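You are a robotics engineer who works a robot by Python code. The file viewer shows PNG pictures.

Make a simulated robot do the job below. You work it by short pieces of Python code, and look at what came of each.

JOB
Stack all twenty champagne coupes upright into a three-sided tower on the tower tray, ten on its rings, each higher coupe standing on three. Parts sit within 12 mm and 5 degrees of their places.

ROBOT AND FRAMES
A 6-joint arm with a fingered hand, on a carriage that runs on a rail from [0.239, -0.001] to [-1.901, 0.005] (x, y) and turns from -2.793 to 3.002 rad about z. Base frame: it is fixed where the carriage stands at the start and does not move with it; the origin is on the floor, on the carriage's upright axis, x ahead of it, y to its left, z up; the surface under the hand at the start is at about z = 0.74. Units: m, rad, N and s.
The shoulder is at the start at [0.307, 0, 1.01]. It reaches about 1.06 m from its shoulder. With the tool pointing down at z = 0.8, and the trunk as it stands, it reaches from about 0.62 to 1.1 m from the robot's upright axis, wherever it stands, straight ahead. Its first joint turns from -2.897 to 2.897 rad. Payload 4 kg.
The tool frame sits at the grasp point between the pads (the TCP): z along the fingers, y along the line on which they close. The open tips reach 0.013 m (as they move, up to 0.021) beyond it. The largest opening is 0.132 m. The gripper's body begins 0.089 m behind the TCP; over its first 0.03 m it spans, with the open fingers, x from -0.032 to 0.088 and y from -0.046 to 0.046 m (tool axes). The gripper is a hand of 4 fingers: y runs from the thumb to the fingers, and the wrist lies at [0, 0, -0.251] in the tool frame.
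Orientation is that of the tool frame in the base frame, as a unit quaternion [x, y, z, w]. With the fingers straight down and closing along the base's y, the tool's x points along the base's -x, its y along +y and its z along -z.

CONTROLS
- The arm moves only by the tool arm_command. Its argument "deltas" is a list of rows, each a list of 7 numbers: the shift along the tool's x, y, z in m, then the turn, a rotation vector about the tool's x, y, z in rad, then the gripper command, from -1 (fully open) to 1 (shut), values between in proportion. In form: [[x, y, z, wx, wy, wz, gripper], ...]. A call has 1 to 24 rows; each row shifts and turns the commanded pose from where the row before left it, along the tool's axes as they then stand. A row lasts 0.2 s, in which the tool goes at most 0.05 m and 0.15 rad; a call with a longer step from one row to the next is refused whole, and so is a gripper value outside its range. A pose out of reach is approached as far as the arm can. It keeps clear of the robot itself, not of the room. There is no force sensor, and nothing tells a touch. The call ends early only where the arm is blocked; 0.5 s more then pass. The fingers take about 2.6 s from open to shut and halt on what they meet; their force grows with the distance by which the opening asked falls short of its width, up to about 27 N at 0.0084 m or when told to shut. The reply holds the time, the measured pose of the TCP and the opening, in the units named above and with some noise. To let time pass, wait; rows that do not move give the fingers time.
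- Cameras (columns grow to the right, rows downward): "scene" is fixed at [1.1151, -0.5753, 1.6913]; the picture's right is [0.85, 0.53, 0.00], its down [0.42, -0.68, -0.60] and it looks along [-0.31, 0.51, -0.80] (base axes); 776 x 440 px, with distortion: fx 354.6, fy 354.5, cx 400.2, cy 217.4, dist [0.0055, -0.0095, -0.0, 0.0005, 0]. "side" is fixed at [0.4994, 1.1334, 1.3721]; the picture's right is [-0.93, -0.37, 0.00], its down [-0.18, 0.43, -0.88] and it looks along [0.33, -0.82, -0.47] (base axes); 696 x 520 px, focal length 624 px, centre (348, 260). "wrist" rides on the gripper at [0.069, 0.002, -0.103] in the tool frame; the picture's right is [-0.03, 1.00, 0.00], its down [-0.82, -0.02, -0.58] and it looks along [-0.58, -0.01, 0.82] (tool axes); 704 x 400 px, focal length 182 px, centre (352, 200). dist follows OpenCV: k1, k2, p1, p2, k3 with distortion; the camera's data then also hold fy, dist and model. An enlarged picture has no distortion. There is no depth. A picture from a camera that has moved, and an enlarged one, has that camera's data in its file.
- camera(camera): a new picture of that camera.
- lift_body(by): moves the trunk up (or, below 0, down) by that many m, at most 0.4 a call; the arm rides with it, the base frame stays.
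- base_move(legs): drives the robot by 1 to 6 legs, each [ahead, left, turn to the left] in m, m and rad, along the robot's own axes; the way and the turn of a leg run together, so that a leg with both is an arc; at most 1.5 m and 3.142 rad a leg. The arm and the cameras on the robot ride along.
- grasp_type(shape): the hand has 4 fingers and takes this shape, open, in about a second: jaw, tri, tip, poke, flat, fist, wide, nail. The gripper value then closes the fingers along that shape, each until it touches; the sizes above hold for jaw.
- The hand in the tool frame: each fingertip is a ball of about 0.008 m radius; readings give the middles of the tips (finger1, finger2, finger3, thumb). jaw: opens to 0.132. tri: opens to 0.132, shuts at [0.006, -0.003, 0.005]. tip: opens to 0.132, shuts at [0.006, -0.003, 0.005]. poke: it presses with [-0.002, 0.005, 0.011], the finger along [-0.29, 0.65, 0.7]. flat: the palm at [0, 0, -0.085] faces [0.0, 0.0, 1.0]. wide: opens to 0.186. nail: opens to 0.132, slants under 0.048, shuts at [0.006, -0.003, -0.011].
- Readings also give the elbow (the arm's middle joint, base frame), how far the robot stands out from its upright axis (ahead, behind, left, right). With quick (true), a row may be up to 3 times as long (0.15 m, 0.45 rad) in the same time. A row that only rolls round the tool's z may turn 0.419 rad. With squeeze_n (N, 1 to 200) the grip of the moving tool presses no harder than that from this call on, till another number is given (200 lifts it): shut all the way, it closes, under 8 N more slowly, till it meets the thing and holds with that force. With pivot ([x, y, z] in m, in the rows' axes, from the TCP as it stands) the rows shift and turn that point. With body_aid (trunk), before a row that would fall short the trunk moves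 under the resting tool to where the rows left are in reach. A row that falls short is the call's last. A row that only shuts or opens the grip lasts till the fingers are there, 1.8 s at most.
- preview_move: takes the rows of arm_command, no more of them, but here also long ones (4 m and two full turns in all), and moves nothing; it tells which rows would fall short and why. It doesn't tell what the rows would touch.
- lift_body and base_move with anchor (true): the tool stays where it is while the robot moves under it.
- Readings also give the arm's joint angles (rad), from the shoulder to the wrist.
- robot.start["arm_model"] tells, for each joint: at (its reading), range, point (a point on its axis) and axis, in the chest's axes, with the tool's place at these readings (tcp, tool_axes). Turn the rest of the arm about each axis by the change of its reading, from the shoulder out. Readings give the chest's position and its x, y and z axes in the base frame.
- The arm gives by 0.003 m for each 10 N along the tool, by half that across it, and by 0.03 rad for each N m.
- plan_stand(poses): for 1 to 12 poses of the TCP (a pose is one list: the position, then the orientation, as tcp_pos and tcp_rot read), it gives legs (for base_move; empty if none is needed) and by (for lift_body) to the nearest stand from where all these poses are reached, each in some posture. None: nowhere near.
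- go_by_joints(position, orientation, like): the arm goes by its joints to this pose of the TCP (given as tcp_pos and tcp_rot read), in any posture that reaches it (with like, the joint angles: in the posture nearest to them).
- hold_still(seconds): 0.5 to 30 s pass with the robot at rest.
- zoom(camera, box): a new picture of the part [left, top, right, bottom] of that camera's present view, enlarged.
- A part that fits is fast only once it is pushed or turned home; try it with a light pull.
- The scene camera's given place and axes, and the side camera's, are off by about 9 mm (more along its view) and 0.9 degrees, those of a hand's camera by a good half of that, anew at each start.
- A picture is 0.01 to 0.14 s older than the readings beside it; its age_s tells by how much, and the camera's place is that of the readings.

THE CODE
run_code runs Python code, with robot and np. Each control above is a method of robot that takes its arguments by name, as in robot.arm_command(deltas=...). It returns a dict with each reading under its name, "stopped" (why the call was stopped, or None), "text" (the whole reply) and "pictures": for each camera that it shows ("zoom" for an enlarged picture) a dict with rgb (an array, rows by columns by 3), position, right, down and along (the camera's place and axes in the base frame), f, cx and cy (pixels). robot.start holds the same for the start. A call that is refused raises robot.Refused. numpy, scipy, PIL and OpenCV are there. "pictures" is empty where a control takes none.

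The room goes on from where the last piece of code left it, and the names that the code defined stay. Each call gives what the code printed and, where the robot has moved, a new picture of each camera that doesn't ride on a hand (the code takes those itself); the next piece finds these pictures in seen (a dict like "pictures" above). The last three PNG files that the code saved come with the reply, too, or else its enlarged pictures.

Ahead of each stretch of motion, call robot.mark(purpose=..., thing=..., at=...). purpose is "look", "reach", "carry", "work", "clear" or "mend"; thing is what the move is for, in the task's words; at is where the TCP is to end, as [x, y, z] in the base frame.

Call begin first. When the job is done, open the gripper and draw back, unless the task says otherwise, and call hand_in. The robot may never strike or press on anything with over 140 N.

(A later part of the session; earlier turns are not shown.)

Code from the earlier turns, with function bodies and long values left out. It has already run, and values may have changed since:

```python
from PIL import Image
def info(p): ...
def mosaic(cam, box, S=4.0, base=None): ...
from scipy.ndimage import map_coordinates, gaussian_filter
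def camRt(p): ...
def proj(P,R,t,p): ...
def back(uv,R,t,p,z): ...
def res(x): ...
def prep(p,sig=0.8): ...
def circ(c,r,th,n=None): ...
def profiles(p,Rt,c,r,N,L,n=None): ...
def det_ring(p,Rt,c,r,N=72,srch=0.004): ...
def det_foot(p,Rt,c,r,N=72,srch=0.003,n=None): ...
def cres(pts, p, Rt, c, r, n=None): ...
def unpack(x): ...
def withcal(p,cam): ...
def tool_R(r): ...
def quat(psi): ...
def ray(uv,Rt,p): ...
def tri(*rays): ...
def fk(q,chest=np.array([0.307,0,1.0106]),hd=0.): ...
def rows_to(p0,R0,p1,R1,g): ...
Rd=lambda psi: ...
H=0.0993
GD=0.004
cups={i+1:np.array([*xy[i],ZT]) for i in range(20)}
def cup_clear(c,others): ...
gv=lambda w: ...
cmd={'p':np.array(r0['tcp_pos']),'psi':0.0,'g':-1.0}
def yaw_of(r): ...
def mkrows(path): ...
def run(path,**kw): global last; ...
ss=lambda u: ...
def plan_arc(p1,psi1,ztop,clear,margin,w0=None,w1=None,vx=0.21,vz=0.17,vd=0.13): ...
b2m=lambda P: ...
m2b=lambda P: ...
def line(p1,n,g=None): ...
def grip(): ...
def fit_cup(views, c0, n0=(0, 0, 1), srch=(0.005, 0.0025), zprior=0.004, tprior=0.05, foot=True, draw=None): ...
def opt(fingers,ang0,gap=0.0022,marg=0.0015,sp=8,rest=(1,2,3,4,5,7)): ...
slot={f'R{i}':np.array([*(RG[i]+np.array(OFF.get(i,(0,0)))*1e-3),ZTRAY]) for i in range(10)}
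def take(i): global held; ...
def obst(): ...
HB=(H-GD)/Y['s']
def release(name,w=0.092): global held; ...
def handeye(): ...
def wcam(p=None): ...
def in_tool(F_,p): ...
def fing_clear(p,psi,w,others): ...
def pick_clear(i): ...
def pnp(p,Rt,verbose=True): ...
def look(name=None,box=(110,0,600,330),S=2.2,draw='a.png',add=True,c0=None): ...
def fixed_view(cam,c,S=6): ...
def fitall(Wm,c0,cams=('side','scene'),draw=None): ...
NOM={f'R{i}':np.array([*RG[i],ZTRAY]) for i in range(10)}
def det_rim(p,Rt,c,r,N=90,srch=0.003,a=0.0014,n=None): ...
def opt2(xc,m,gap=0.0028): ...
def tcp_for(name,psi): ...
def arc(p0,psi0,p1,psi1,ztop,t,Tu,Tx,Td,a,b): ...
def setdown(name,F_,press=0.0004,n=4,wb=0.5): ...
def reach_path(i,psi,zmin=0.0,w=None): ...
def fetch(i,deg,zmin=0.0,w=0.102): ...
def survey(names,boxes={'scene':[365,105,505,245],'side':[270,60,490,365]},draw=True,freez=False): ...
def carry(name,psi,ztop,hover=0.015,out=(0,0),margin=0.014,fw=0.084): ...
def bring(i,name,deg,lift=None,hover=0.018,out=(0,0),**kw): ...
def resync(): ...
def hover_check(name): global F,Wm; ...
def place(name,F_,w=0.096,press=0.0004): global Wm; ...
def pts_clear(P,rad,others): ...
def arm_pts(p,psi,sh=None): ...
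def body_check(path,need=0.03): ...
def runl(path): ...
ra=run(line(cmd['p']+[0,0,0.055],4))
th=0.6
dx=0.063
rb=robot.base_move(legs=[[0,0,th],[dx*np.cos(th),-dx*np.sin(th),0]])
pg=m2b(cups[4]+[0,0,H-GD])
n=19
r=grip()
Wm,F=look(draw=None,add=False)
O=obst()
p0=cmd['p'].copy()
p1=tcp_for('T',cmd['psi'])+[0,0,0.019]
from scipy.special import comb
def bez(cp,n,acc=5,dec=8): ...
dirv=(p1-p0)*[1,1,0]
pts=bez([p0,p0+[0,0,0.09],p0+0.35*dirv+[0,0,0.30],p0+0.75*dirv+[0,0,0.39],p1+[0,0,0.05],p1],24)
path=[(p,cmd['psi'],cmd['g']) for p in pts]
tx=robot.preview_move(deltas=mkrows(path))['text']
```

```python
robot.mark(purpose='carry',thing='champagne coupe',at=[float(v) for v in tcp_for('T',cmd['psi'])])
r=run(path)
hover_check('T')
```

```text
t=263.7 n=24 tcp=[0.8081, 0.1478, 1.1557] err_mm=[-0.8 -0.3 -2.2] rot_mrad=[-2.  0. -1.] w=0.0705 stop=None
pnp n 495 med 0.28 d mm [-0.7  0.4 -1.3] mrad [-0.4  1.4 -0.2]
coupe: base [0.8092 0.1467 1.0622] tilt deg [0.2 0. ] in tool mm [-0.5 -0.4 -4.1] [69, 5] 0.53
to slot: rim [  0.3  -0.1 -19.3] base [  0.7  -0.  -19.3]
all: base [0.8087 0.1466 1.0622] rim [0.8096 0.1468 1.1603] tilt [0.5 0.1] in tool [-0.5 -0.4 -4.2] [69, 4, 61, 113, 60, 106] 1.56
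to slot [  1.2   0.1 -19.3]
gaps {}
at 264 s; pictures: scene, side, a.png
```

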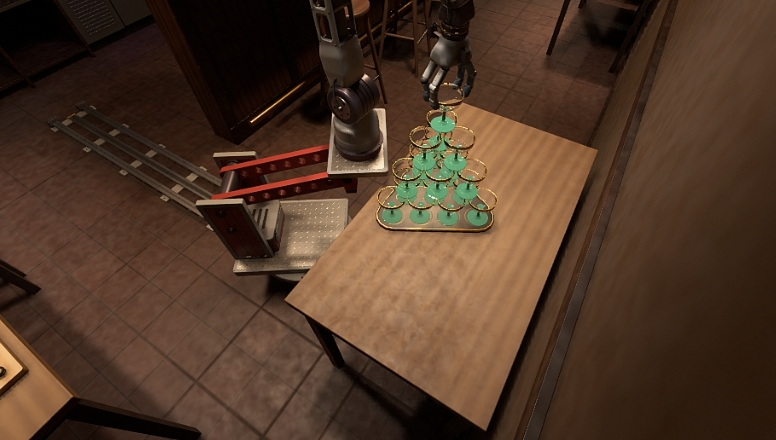

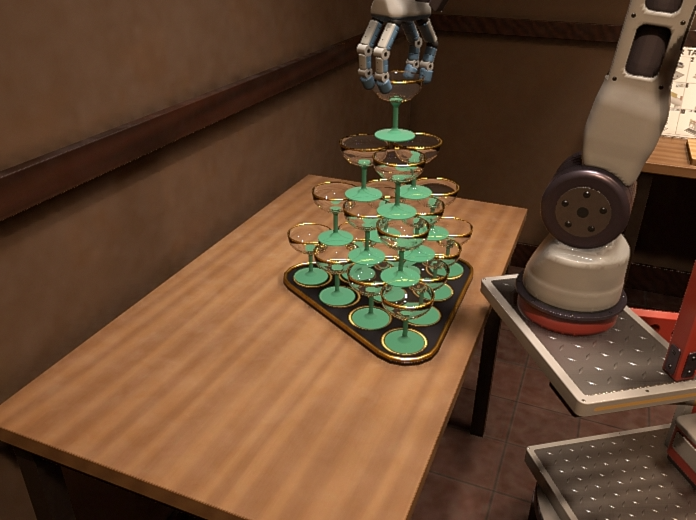

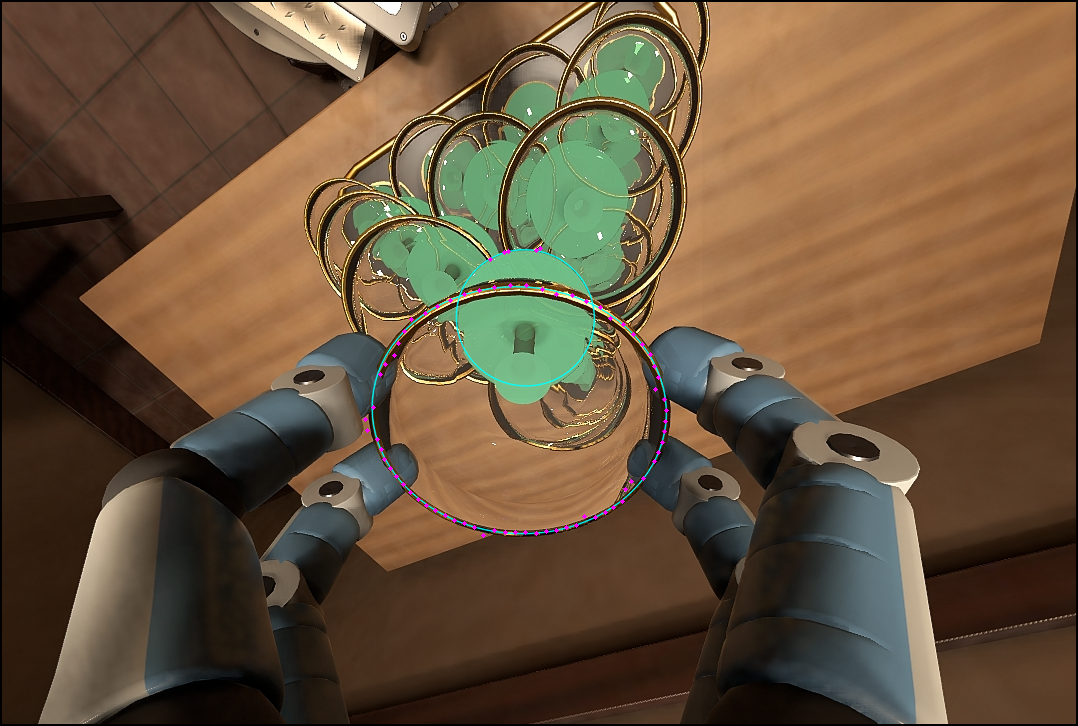

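```python
slot['T'][2]=NOM['T'][2]=1.0432
place('T',F,w=0.104,press=0.0003)
p0=cmd['p'].copy(); p1=np.array([0.74,0.42,1.22])
pts=bez([p0,p0+[0,0,0.08],p0+[0,0.01,0.12],p1],13,acc=4,dec=4)
path=[(p,cmd['psi'],cmd['g'] if k<2 else -1.0) for k,p in enumerate(pts)]
O=obst(); print([int(1e3*min(0.099,fing_clear(p,ps,0.066*(1-g),O)[0])) for p,ps,g in path]); body_check(path)
assert all(fing_clear(p,ps,0.104,O)[0]>0.007 for p,ps,g in path)
tx=robot.preview_move(deltas=mkrows(path))['text']; assert tx.startswith('every row'),tx
robot.mark(purpose='clear',thing='champagne coupe',at=[float(v) for v in p1])
r=run(path)
S=survey(['T']+list('GIJABCDEF')+[f'R{i}' for i in range(10)],boxes={'scene':[365,70,505,245],'side':[270,70,490,375]},draw=1,freez=True)
```

```text
t=265.1 n=5 tcp=[0.8094, 0.1481, 1.1369] err_mm=[-0.2 -0.  -2. ] rot_mrad=[-2.  0. -1.] w=0.0704 stop=None
pnp n 498 med 0.29 d mm [-0.2  0.2 -0.7] mrad [-1.3  2.7 -0.3]
coupe: base [0.8113 0.1458 1.0437] tilt deg [-0.1  0.5] in tool mm [-0.5 -0.3 -3.9] [69] 0.44
to slot: rim [-1.2  0.  -0.5] base [-1.4  0.9 -0.5]
t=266.7 n=1 tcp=[0.8093, 0.1482, 1.1368] err_mm=[-0.3  0.1 -2.1] rot_mrad=[-2.  0. -1.] w=0.1024 stop=None
pnp n 551 med 0.29 d mm [-0.6  0.5 -1.3] mrad [-2.1  2.1  0.3]
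coupe: base [0.8107 0.1462 1.0434] tilt deg [-0.3  0.4] in tool mm [-0.1 -0.5 -4.1] [72, 4] 0.44
to slot: rim [-0.3 -0.2 -0.2] base [-0.8  0.4 -0.2]
all: base [0.8103 0.1467 1.0436] rim [0.8101 0.147  1.1417] tilt [-0.1  0.2] in tool [ 0.  -0.4 -4.4] [72, 70, 114, 64, 90] 1.11
shift on release (tool, mm) [ 0.5 -0.2 -0.2] off slot [0.4 0.  0.4]
max step 0.03831039197146272
[10, 11, 35, 57, 72, 77, 81, 94, 99, 99, 99, 99, 99]
body/arm clearance mm 62 T
t=269.8 n=13 tcp=[0.7407, 0.4204, 1.2181] err_mm=[ 0.7  0.4 -1.9] rot_mrad=[-2.  0. -1.] w=0.1311 stop=None
T from nominal mm [0.1 1.  0.2] from believed [-0.4  0.6  0.2] tilt [-0.  0.] [100, 100] 0.24
G from nominal mm [-0.2  2.9  0.5] from believed [-0.4  0.5  0.5] tilt [0.  0.1] [93, 96] 0.4
I from nominal mm [-0.5 -0.7  0.5] from believed [-0.4  0.5  0.5] tilt [0.1 0. ] [94, 73] 0.27
J from nominal mm [-0.2 -0.2  0.5] from believed [-0.7  0.1  0.5] tilt [-0.1  0. ] [80, 81] 0.25
A from nominal mm [-0.5  4.2 -0.2] from believed [-0.1  0.9 -0.2] tilt [-0.3  1.2] [66, 95] 0.9
B from nominal mm [-0.9  0.9  0.8] from believed [-0.5  0.9  0.8] tilt [-0.6 -0.6] [89, 71] 0.54
C from nominal mm [-0.2  1.7  0.6] from believed [-0.3  0.6  0.6] tilt [-0.5 -0.4] [80, 76] 0.77
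D from nominal mm [-2.5 -2.9  0.4] from believed [-0.6  0.3  0.4] tilt [0.2 0. ] [94, 71] 0.35
E from nominal mm [ 0.5 -1.   0.5] from believed [-0.3  0.1  0.5] tilt [ 0.1 -0. ] [74, 51] 0.44
F from nominal mm [1.9 1.3 0.3] from believed [-0.1  0.2  0.3] tilt [-0.1  0.1] [82, 81] 0.52
R0 from nominal mm [-1.7  4.   0.4] from believed [-0.2  1.2  0.4] tilt [ 0.1 -0. ] [77, 96] 0.89
R1 from nominal mm [-2.9  1.7  0. ] from believed [-0.2  0.4  0. ] tilt [-0.1 -0.2] [63, 71] 0.74
R2 from nominal mm [-2.5  4.3  0.1] from believed [-0.5  0.7  0.1] tilt [-0.4 -0.4] [60, 77] 0.56
R3 from nominal mm [-3.   0.9  0. ] from believed [-0.1  0.1  0. ] tilt [-0.7 -0. ] [91, 86] 0.78
R4 from nominal mm [-1.3 -0.3  0.5] from believed [-0.9 -0.3  0.5] tilt [0.2 0.8] [73, 43] 0.55
R5 from nominal mm [4.6 3.  0.1] from believed [-0.4  0.4  0.1] tilt [-0.5 -0.4] [88, 76] 0.52
R6 from nominal mm [-3.6 -4.1 -0. ] from believed [-0.3  0.1 -0. ] tilt [-1.  -0.3] [98, 88] 0.57
R7 from nominal mm [-2.8 -3.1  0.8] from believed [ 0.2 -0.9  0.8] tilt [1.1 0.3] [75, 90] 0.76
R8 from nominal mm [-0.1 -4.2 -1.2] from believed [-0.3  0.8 -1.2] tilt [-1.4 -0. ] [79, 55] 0.62
R9 from nominal mm [ 4.4 -0.8 -0.9] from believed [ 0.1  0.5 -0.9] tilt [-1.  1.] [80, 83] 0.46
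at 270 s; pictures: scene, side, a.png, b.png
```

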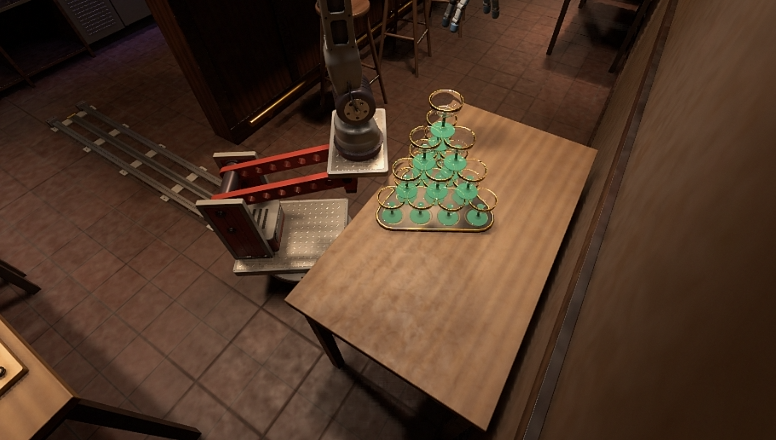

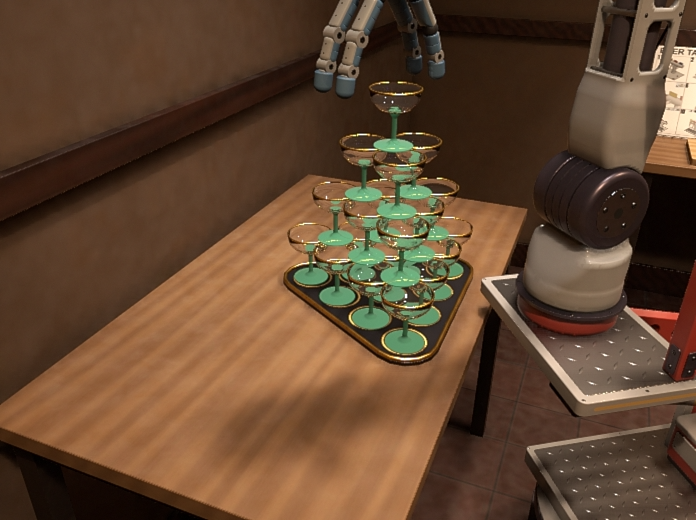

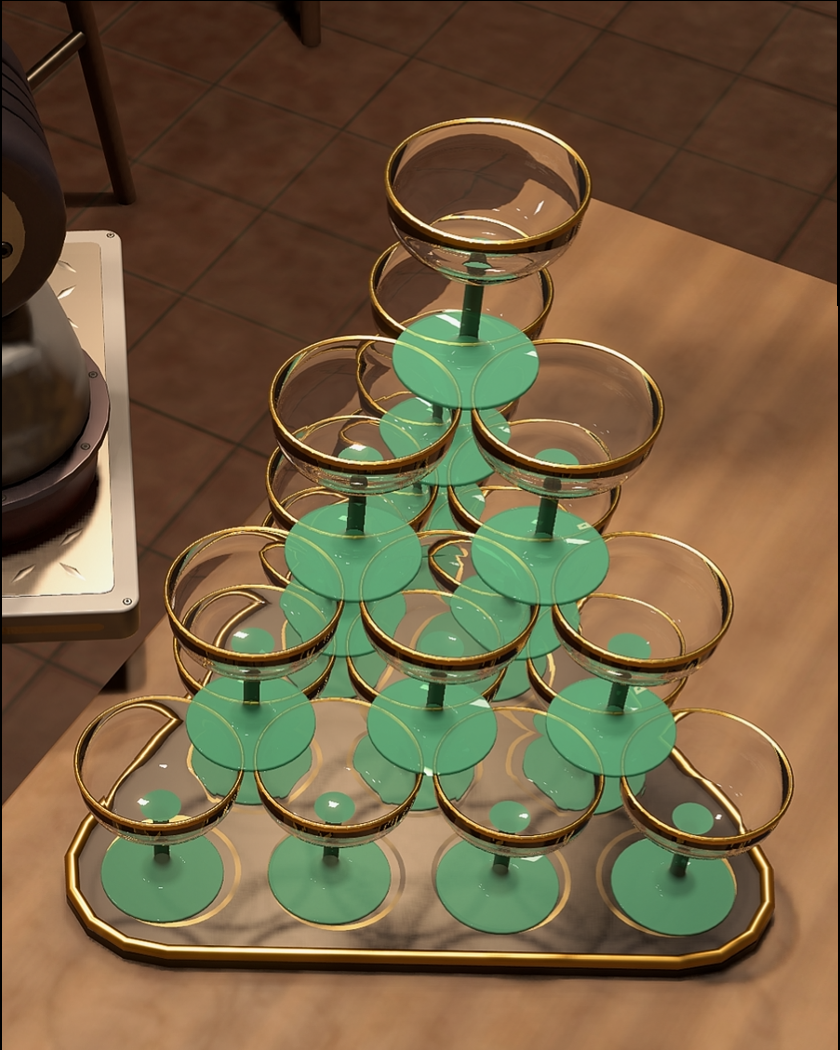

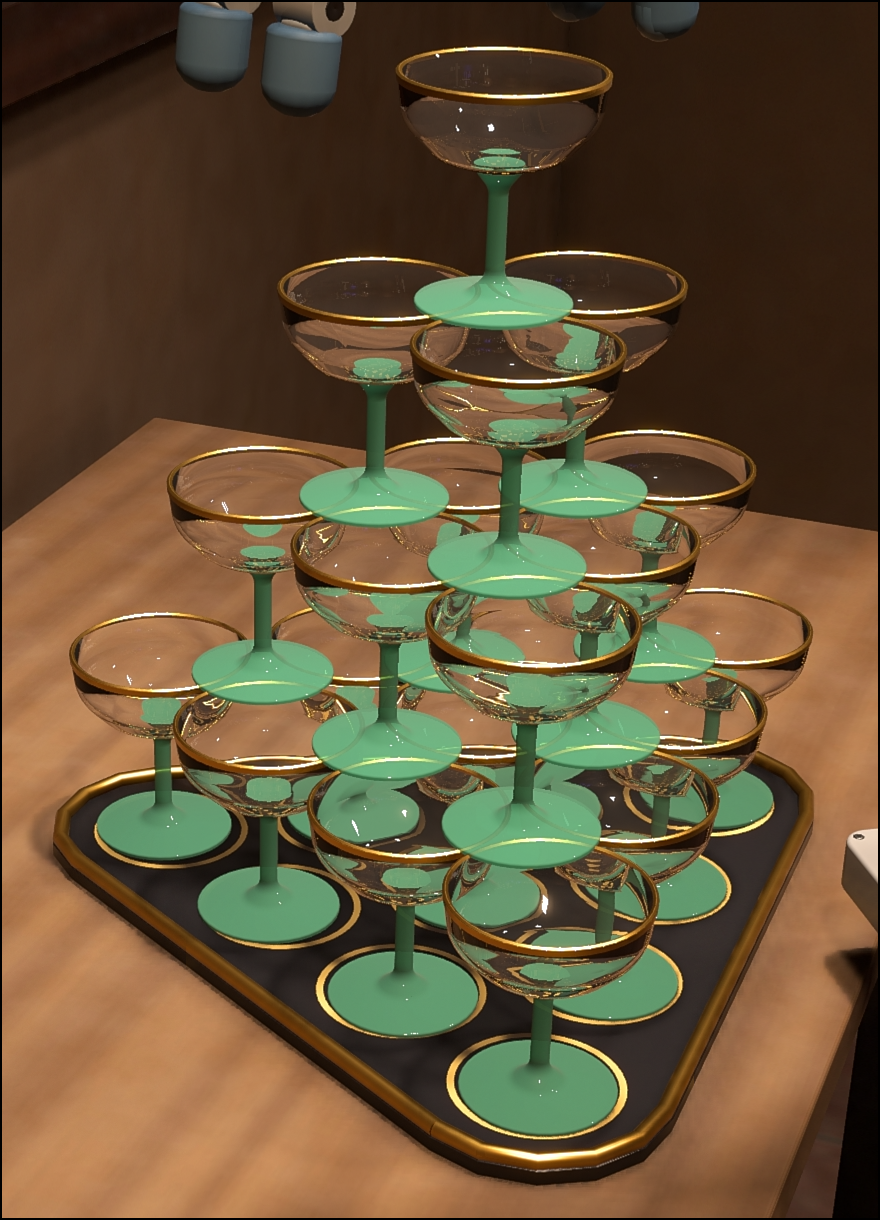

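```python
za=robot.zoom(camera='side',box=[270,70,490,375])['pictures']['zoom']['rgb']
last=robot.hold_still(seconds=4)
zb=robot.zoom(camera='side',box=[270,70,490,375])['pictures']['zoom']['rgb']
d=np.abs(gaussian_filter(za.astype(float).mean(2),1)-gaussian_filter(zb.astype(float).mean(2),1)); print(d[15:].max(),(d[15:]>12).sum())
Image.fromarray(np.hstack([za,zb])).save('a.png'); print(last['width'],last['tcp_pos'])
```

```text
6.76821589782881 0
0.1311 [0.7407, 0.4203, 1.2181]
at 274 s; pictures: scene, side, a.png
```

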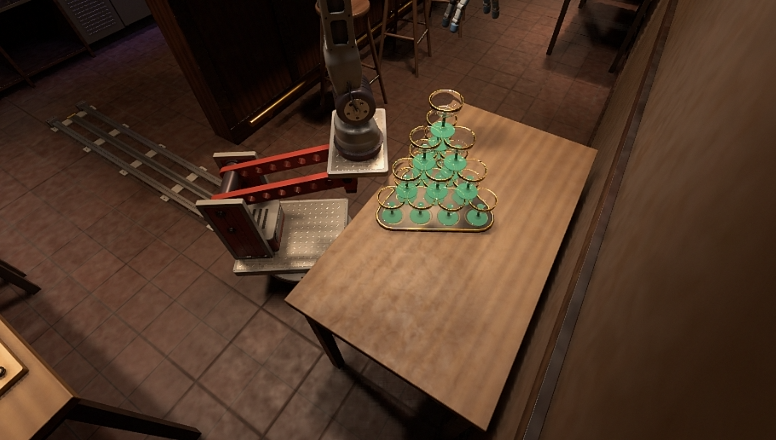

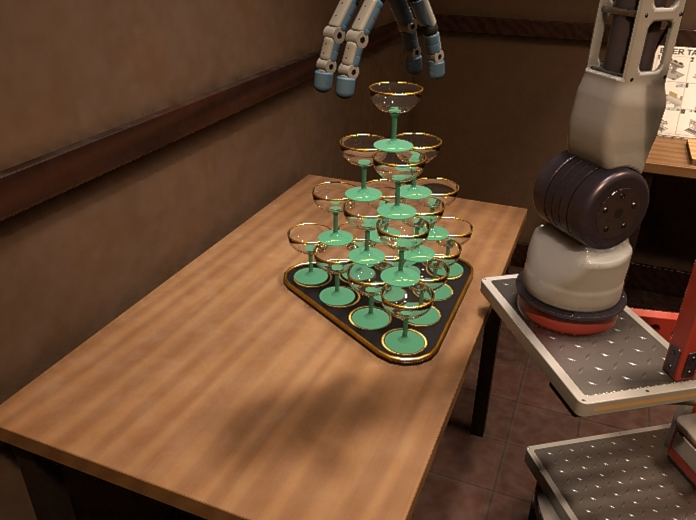

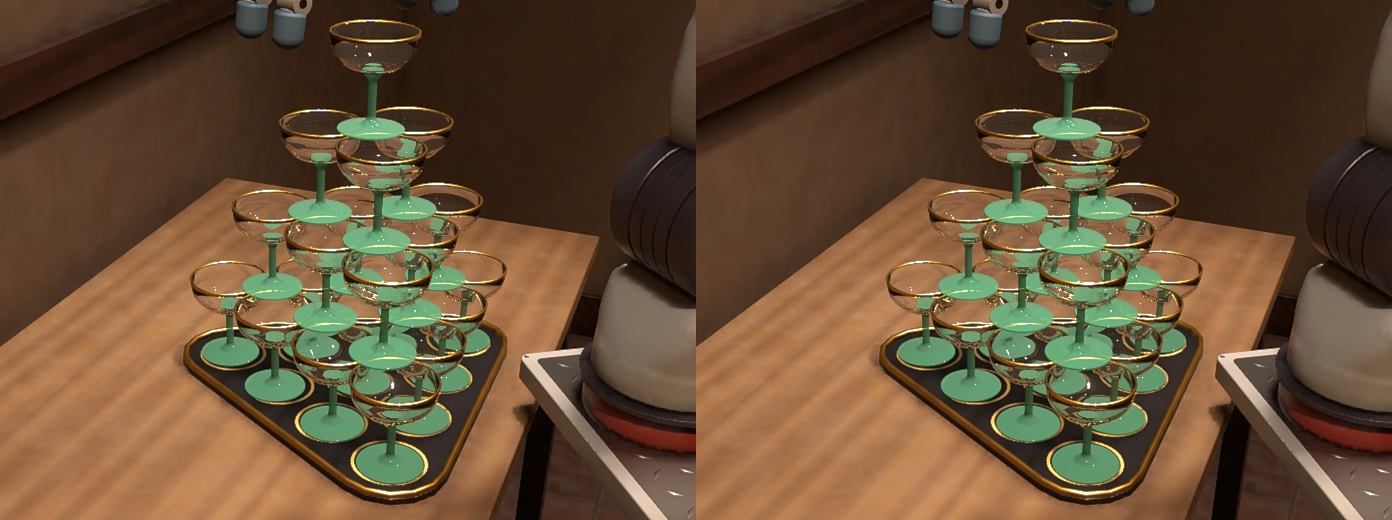

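Request:
hand_in()

```text
Handed in.
```

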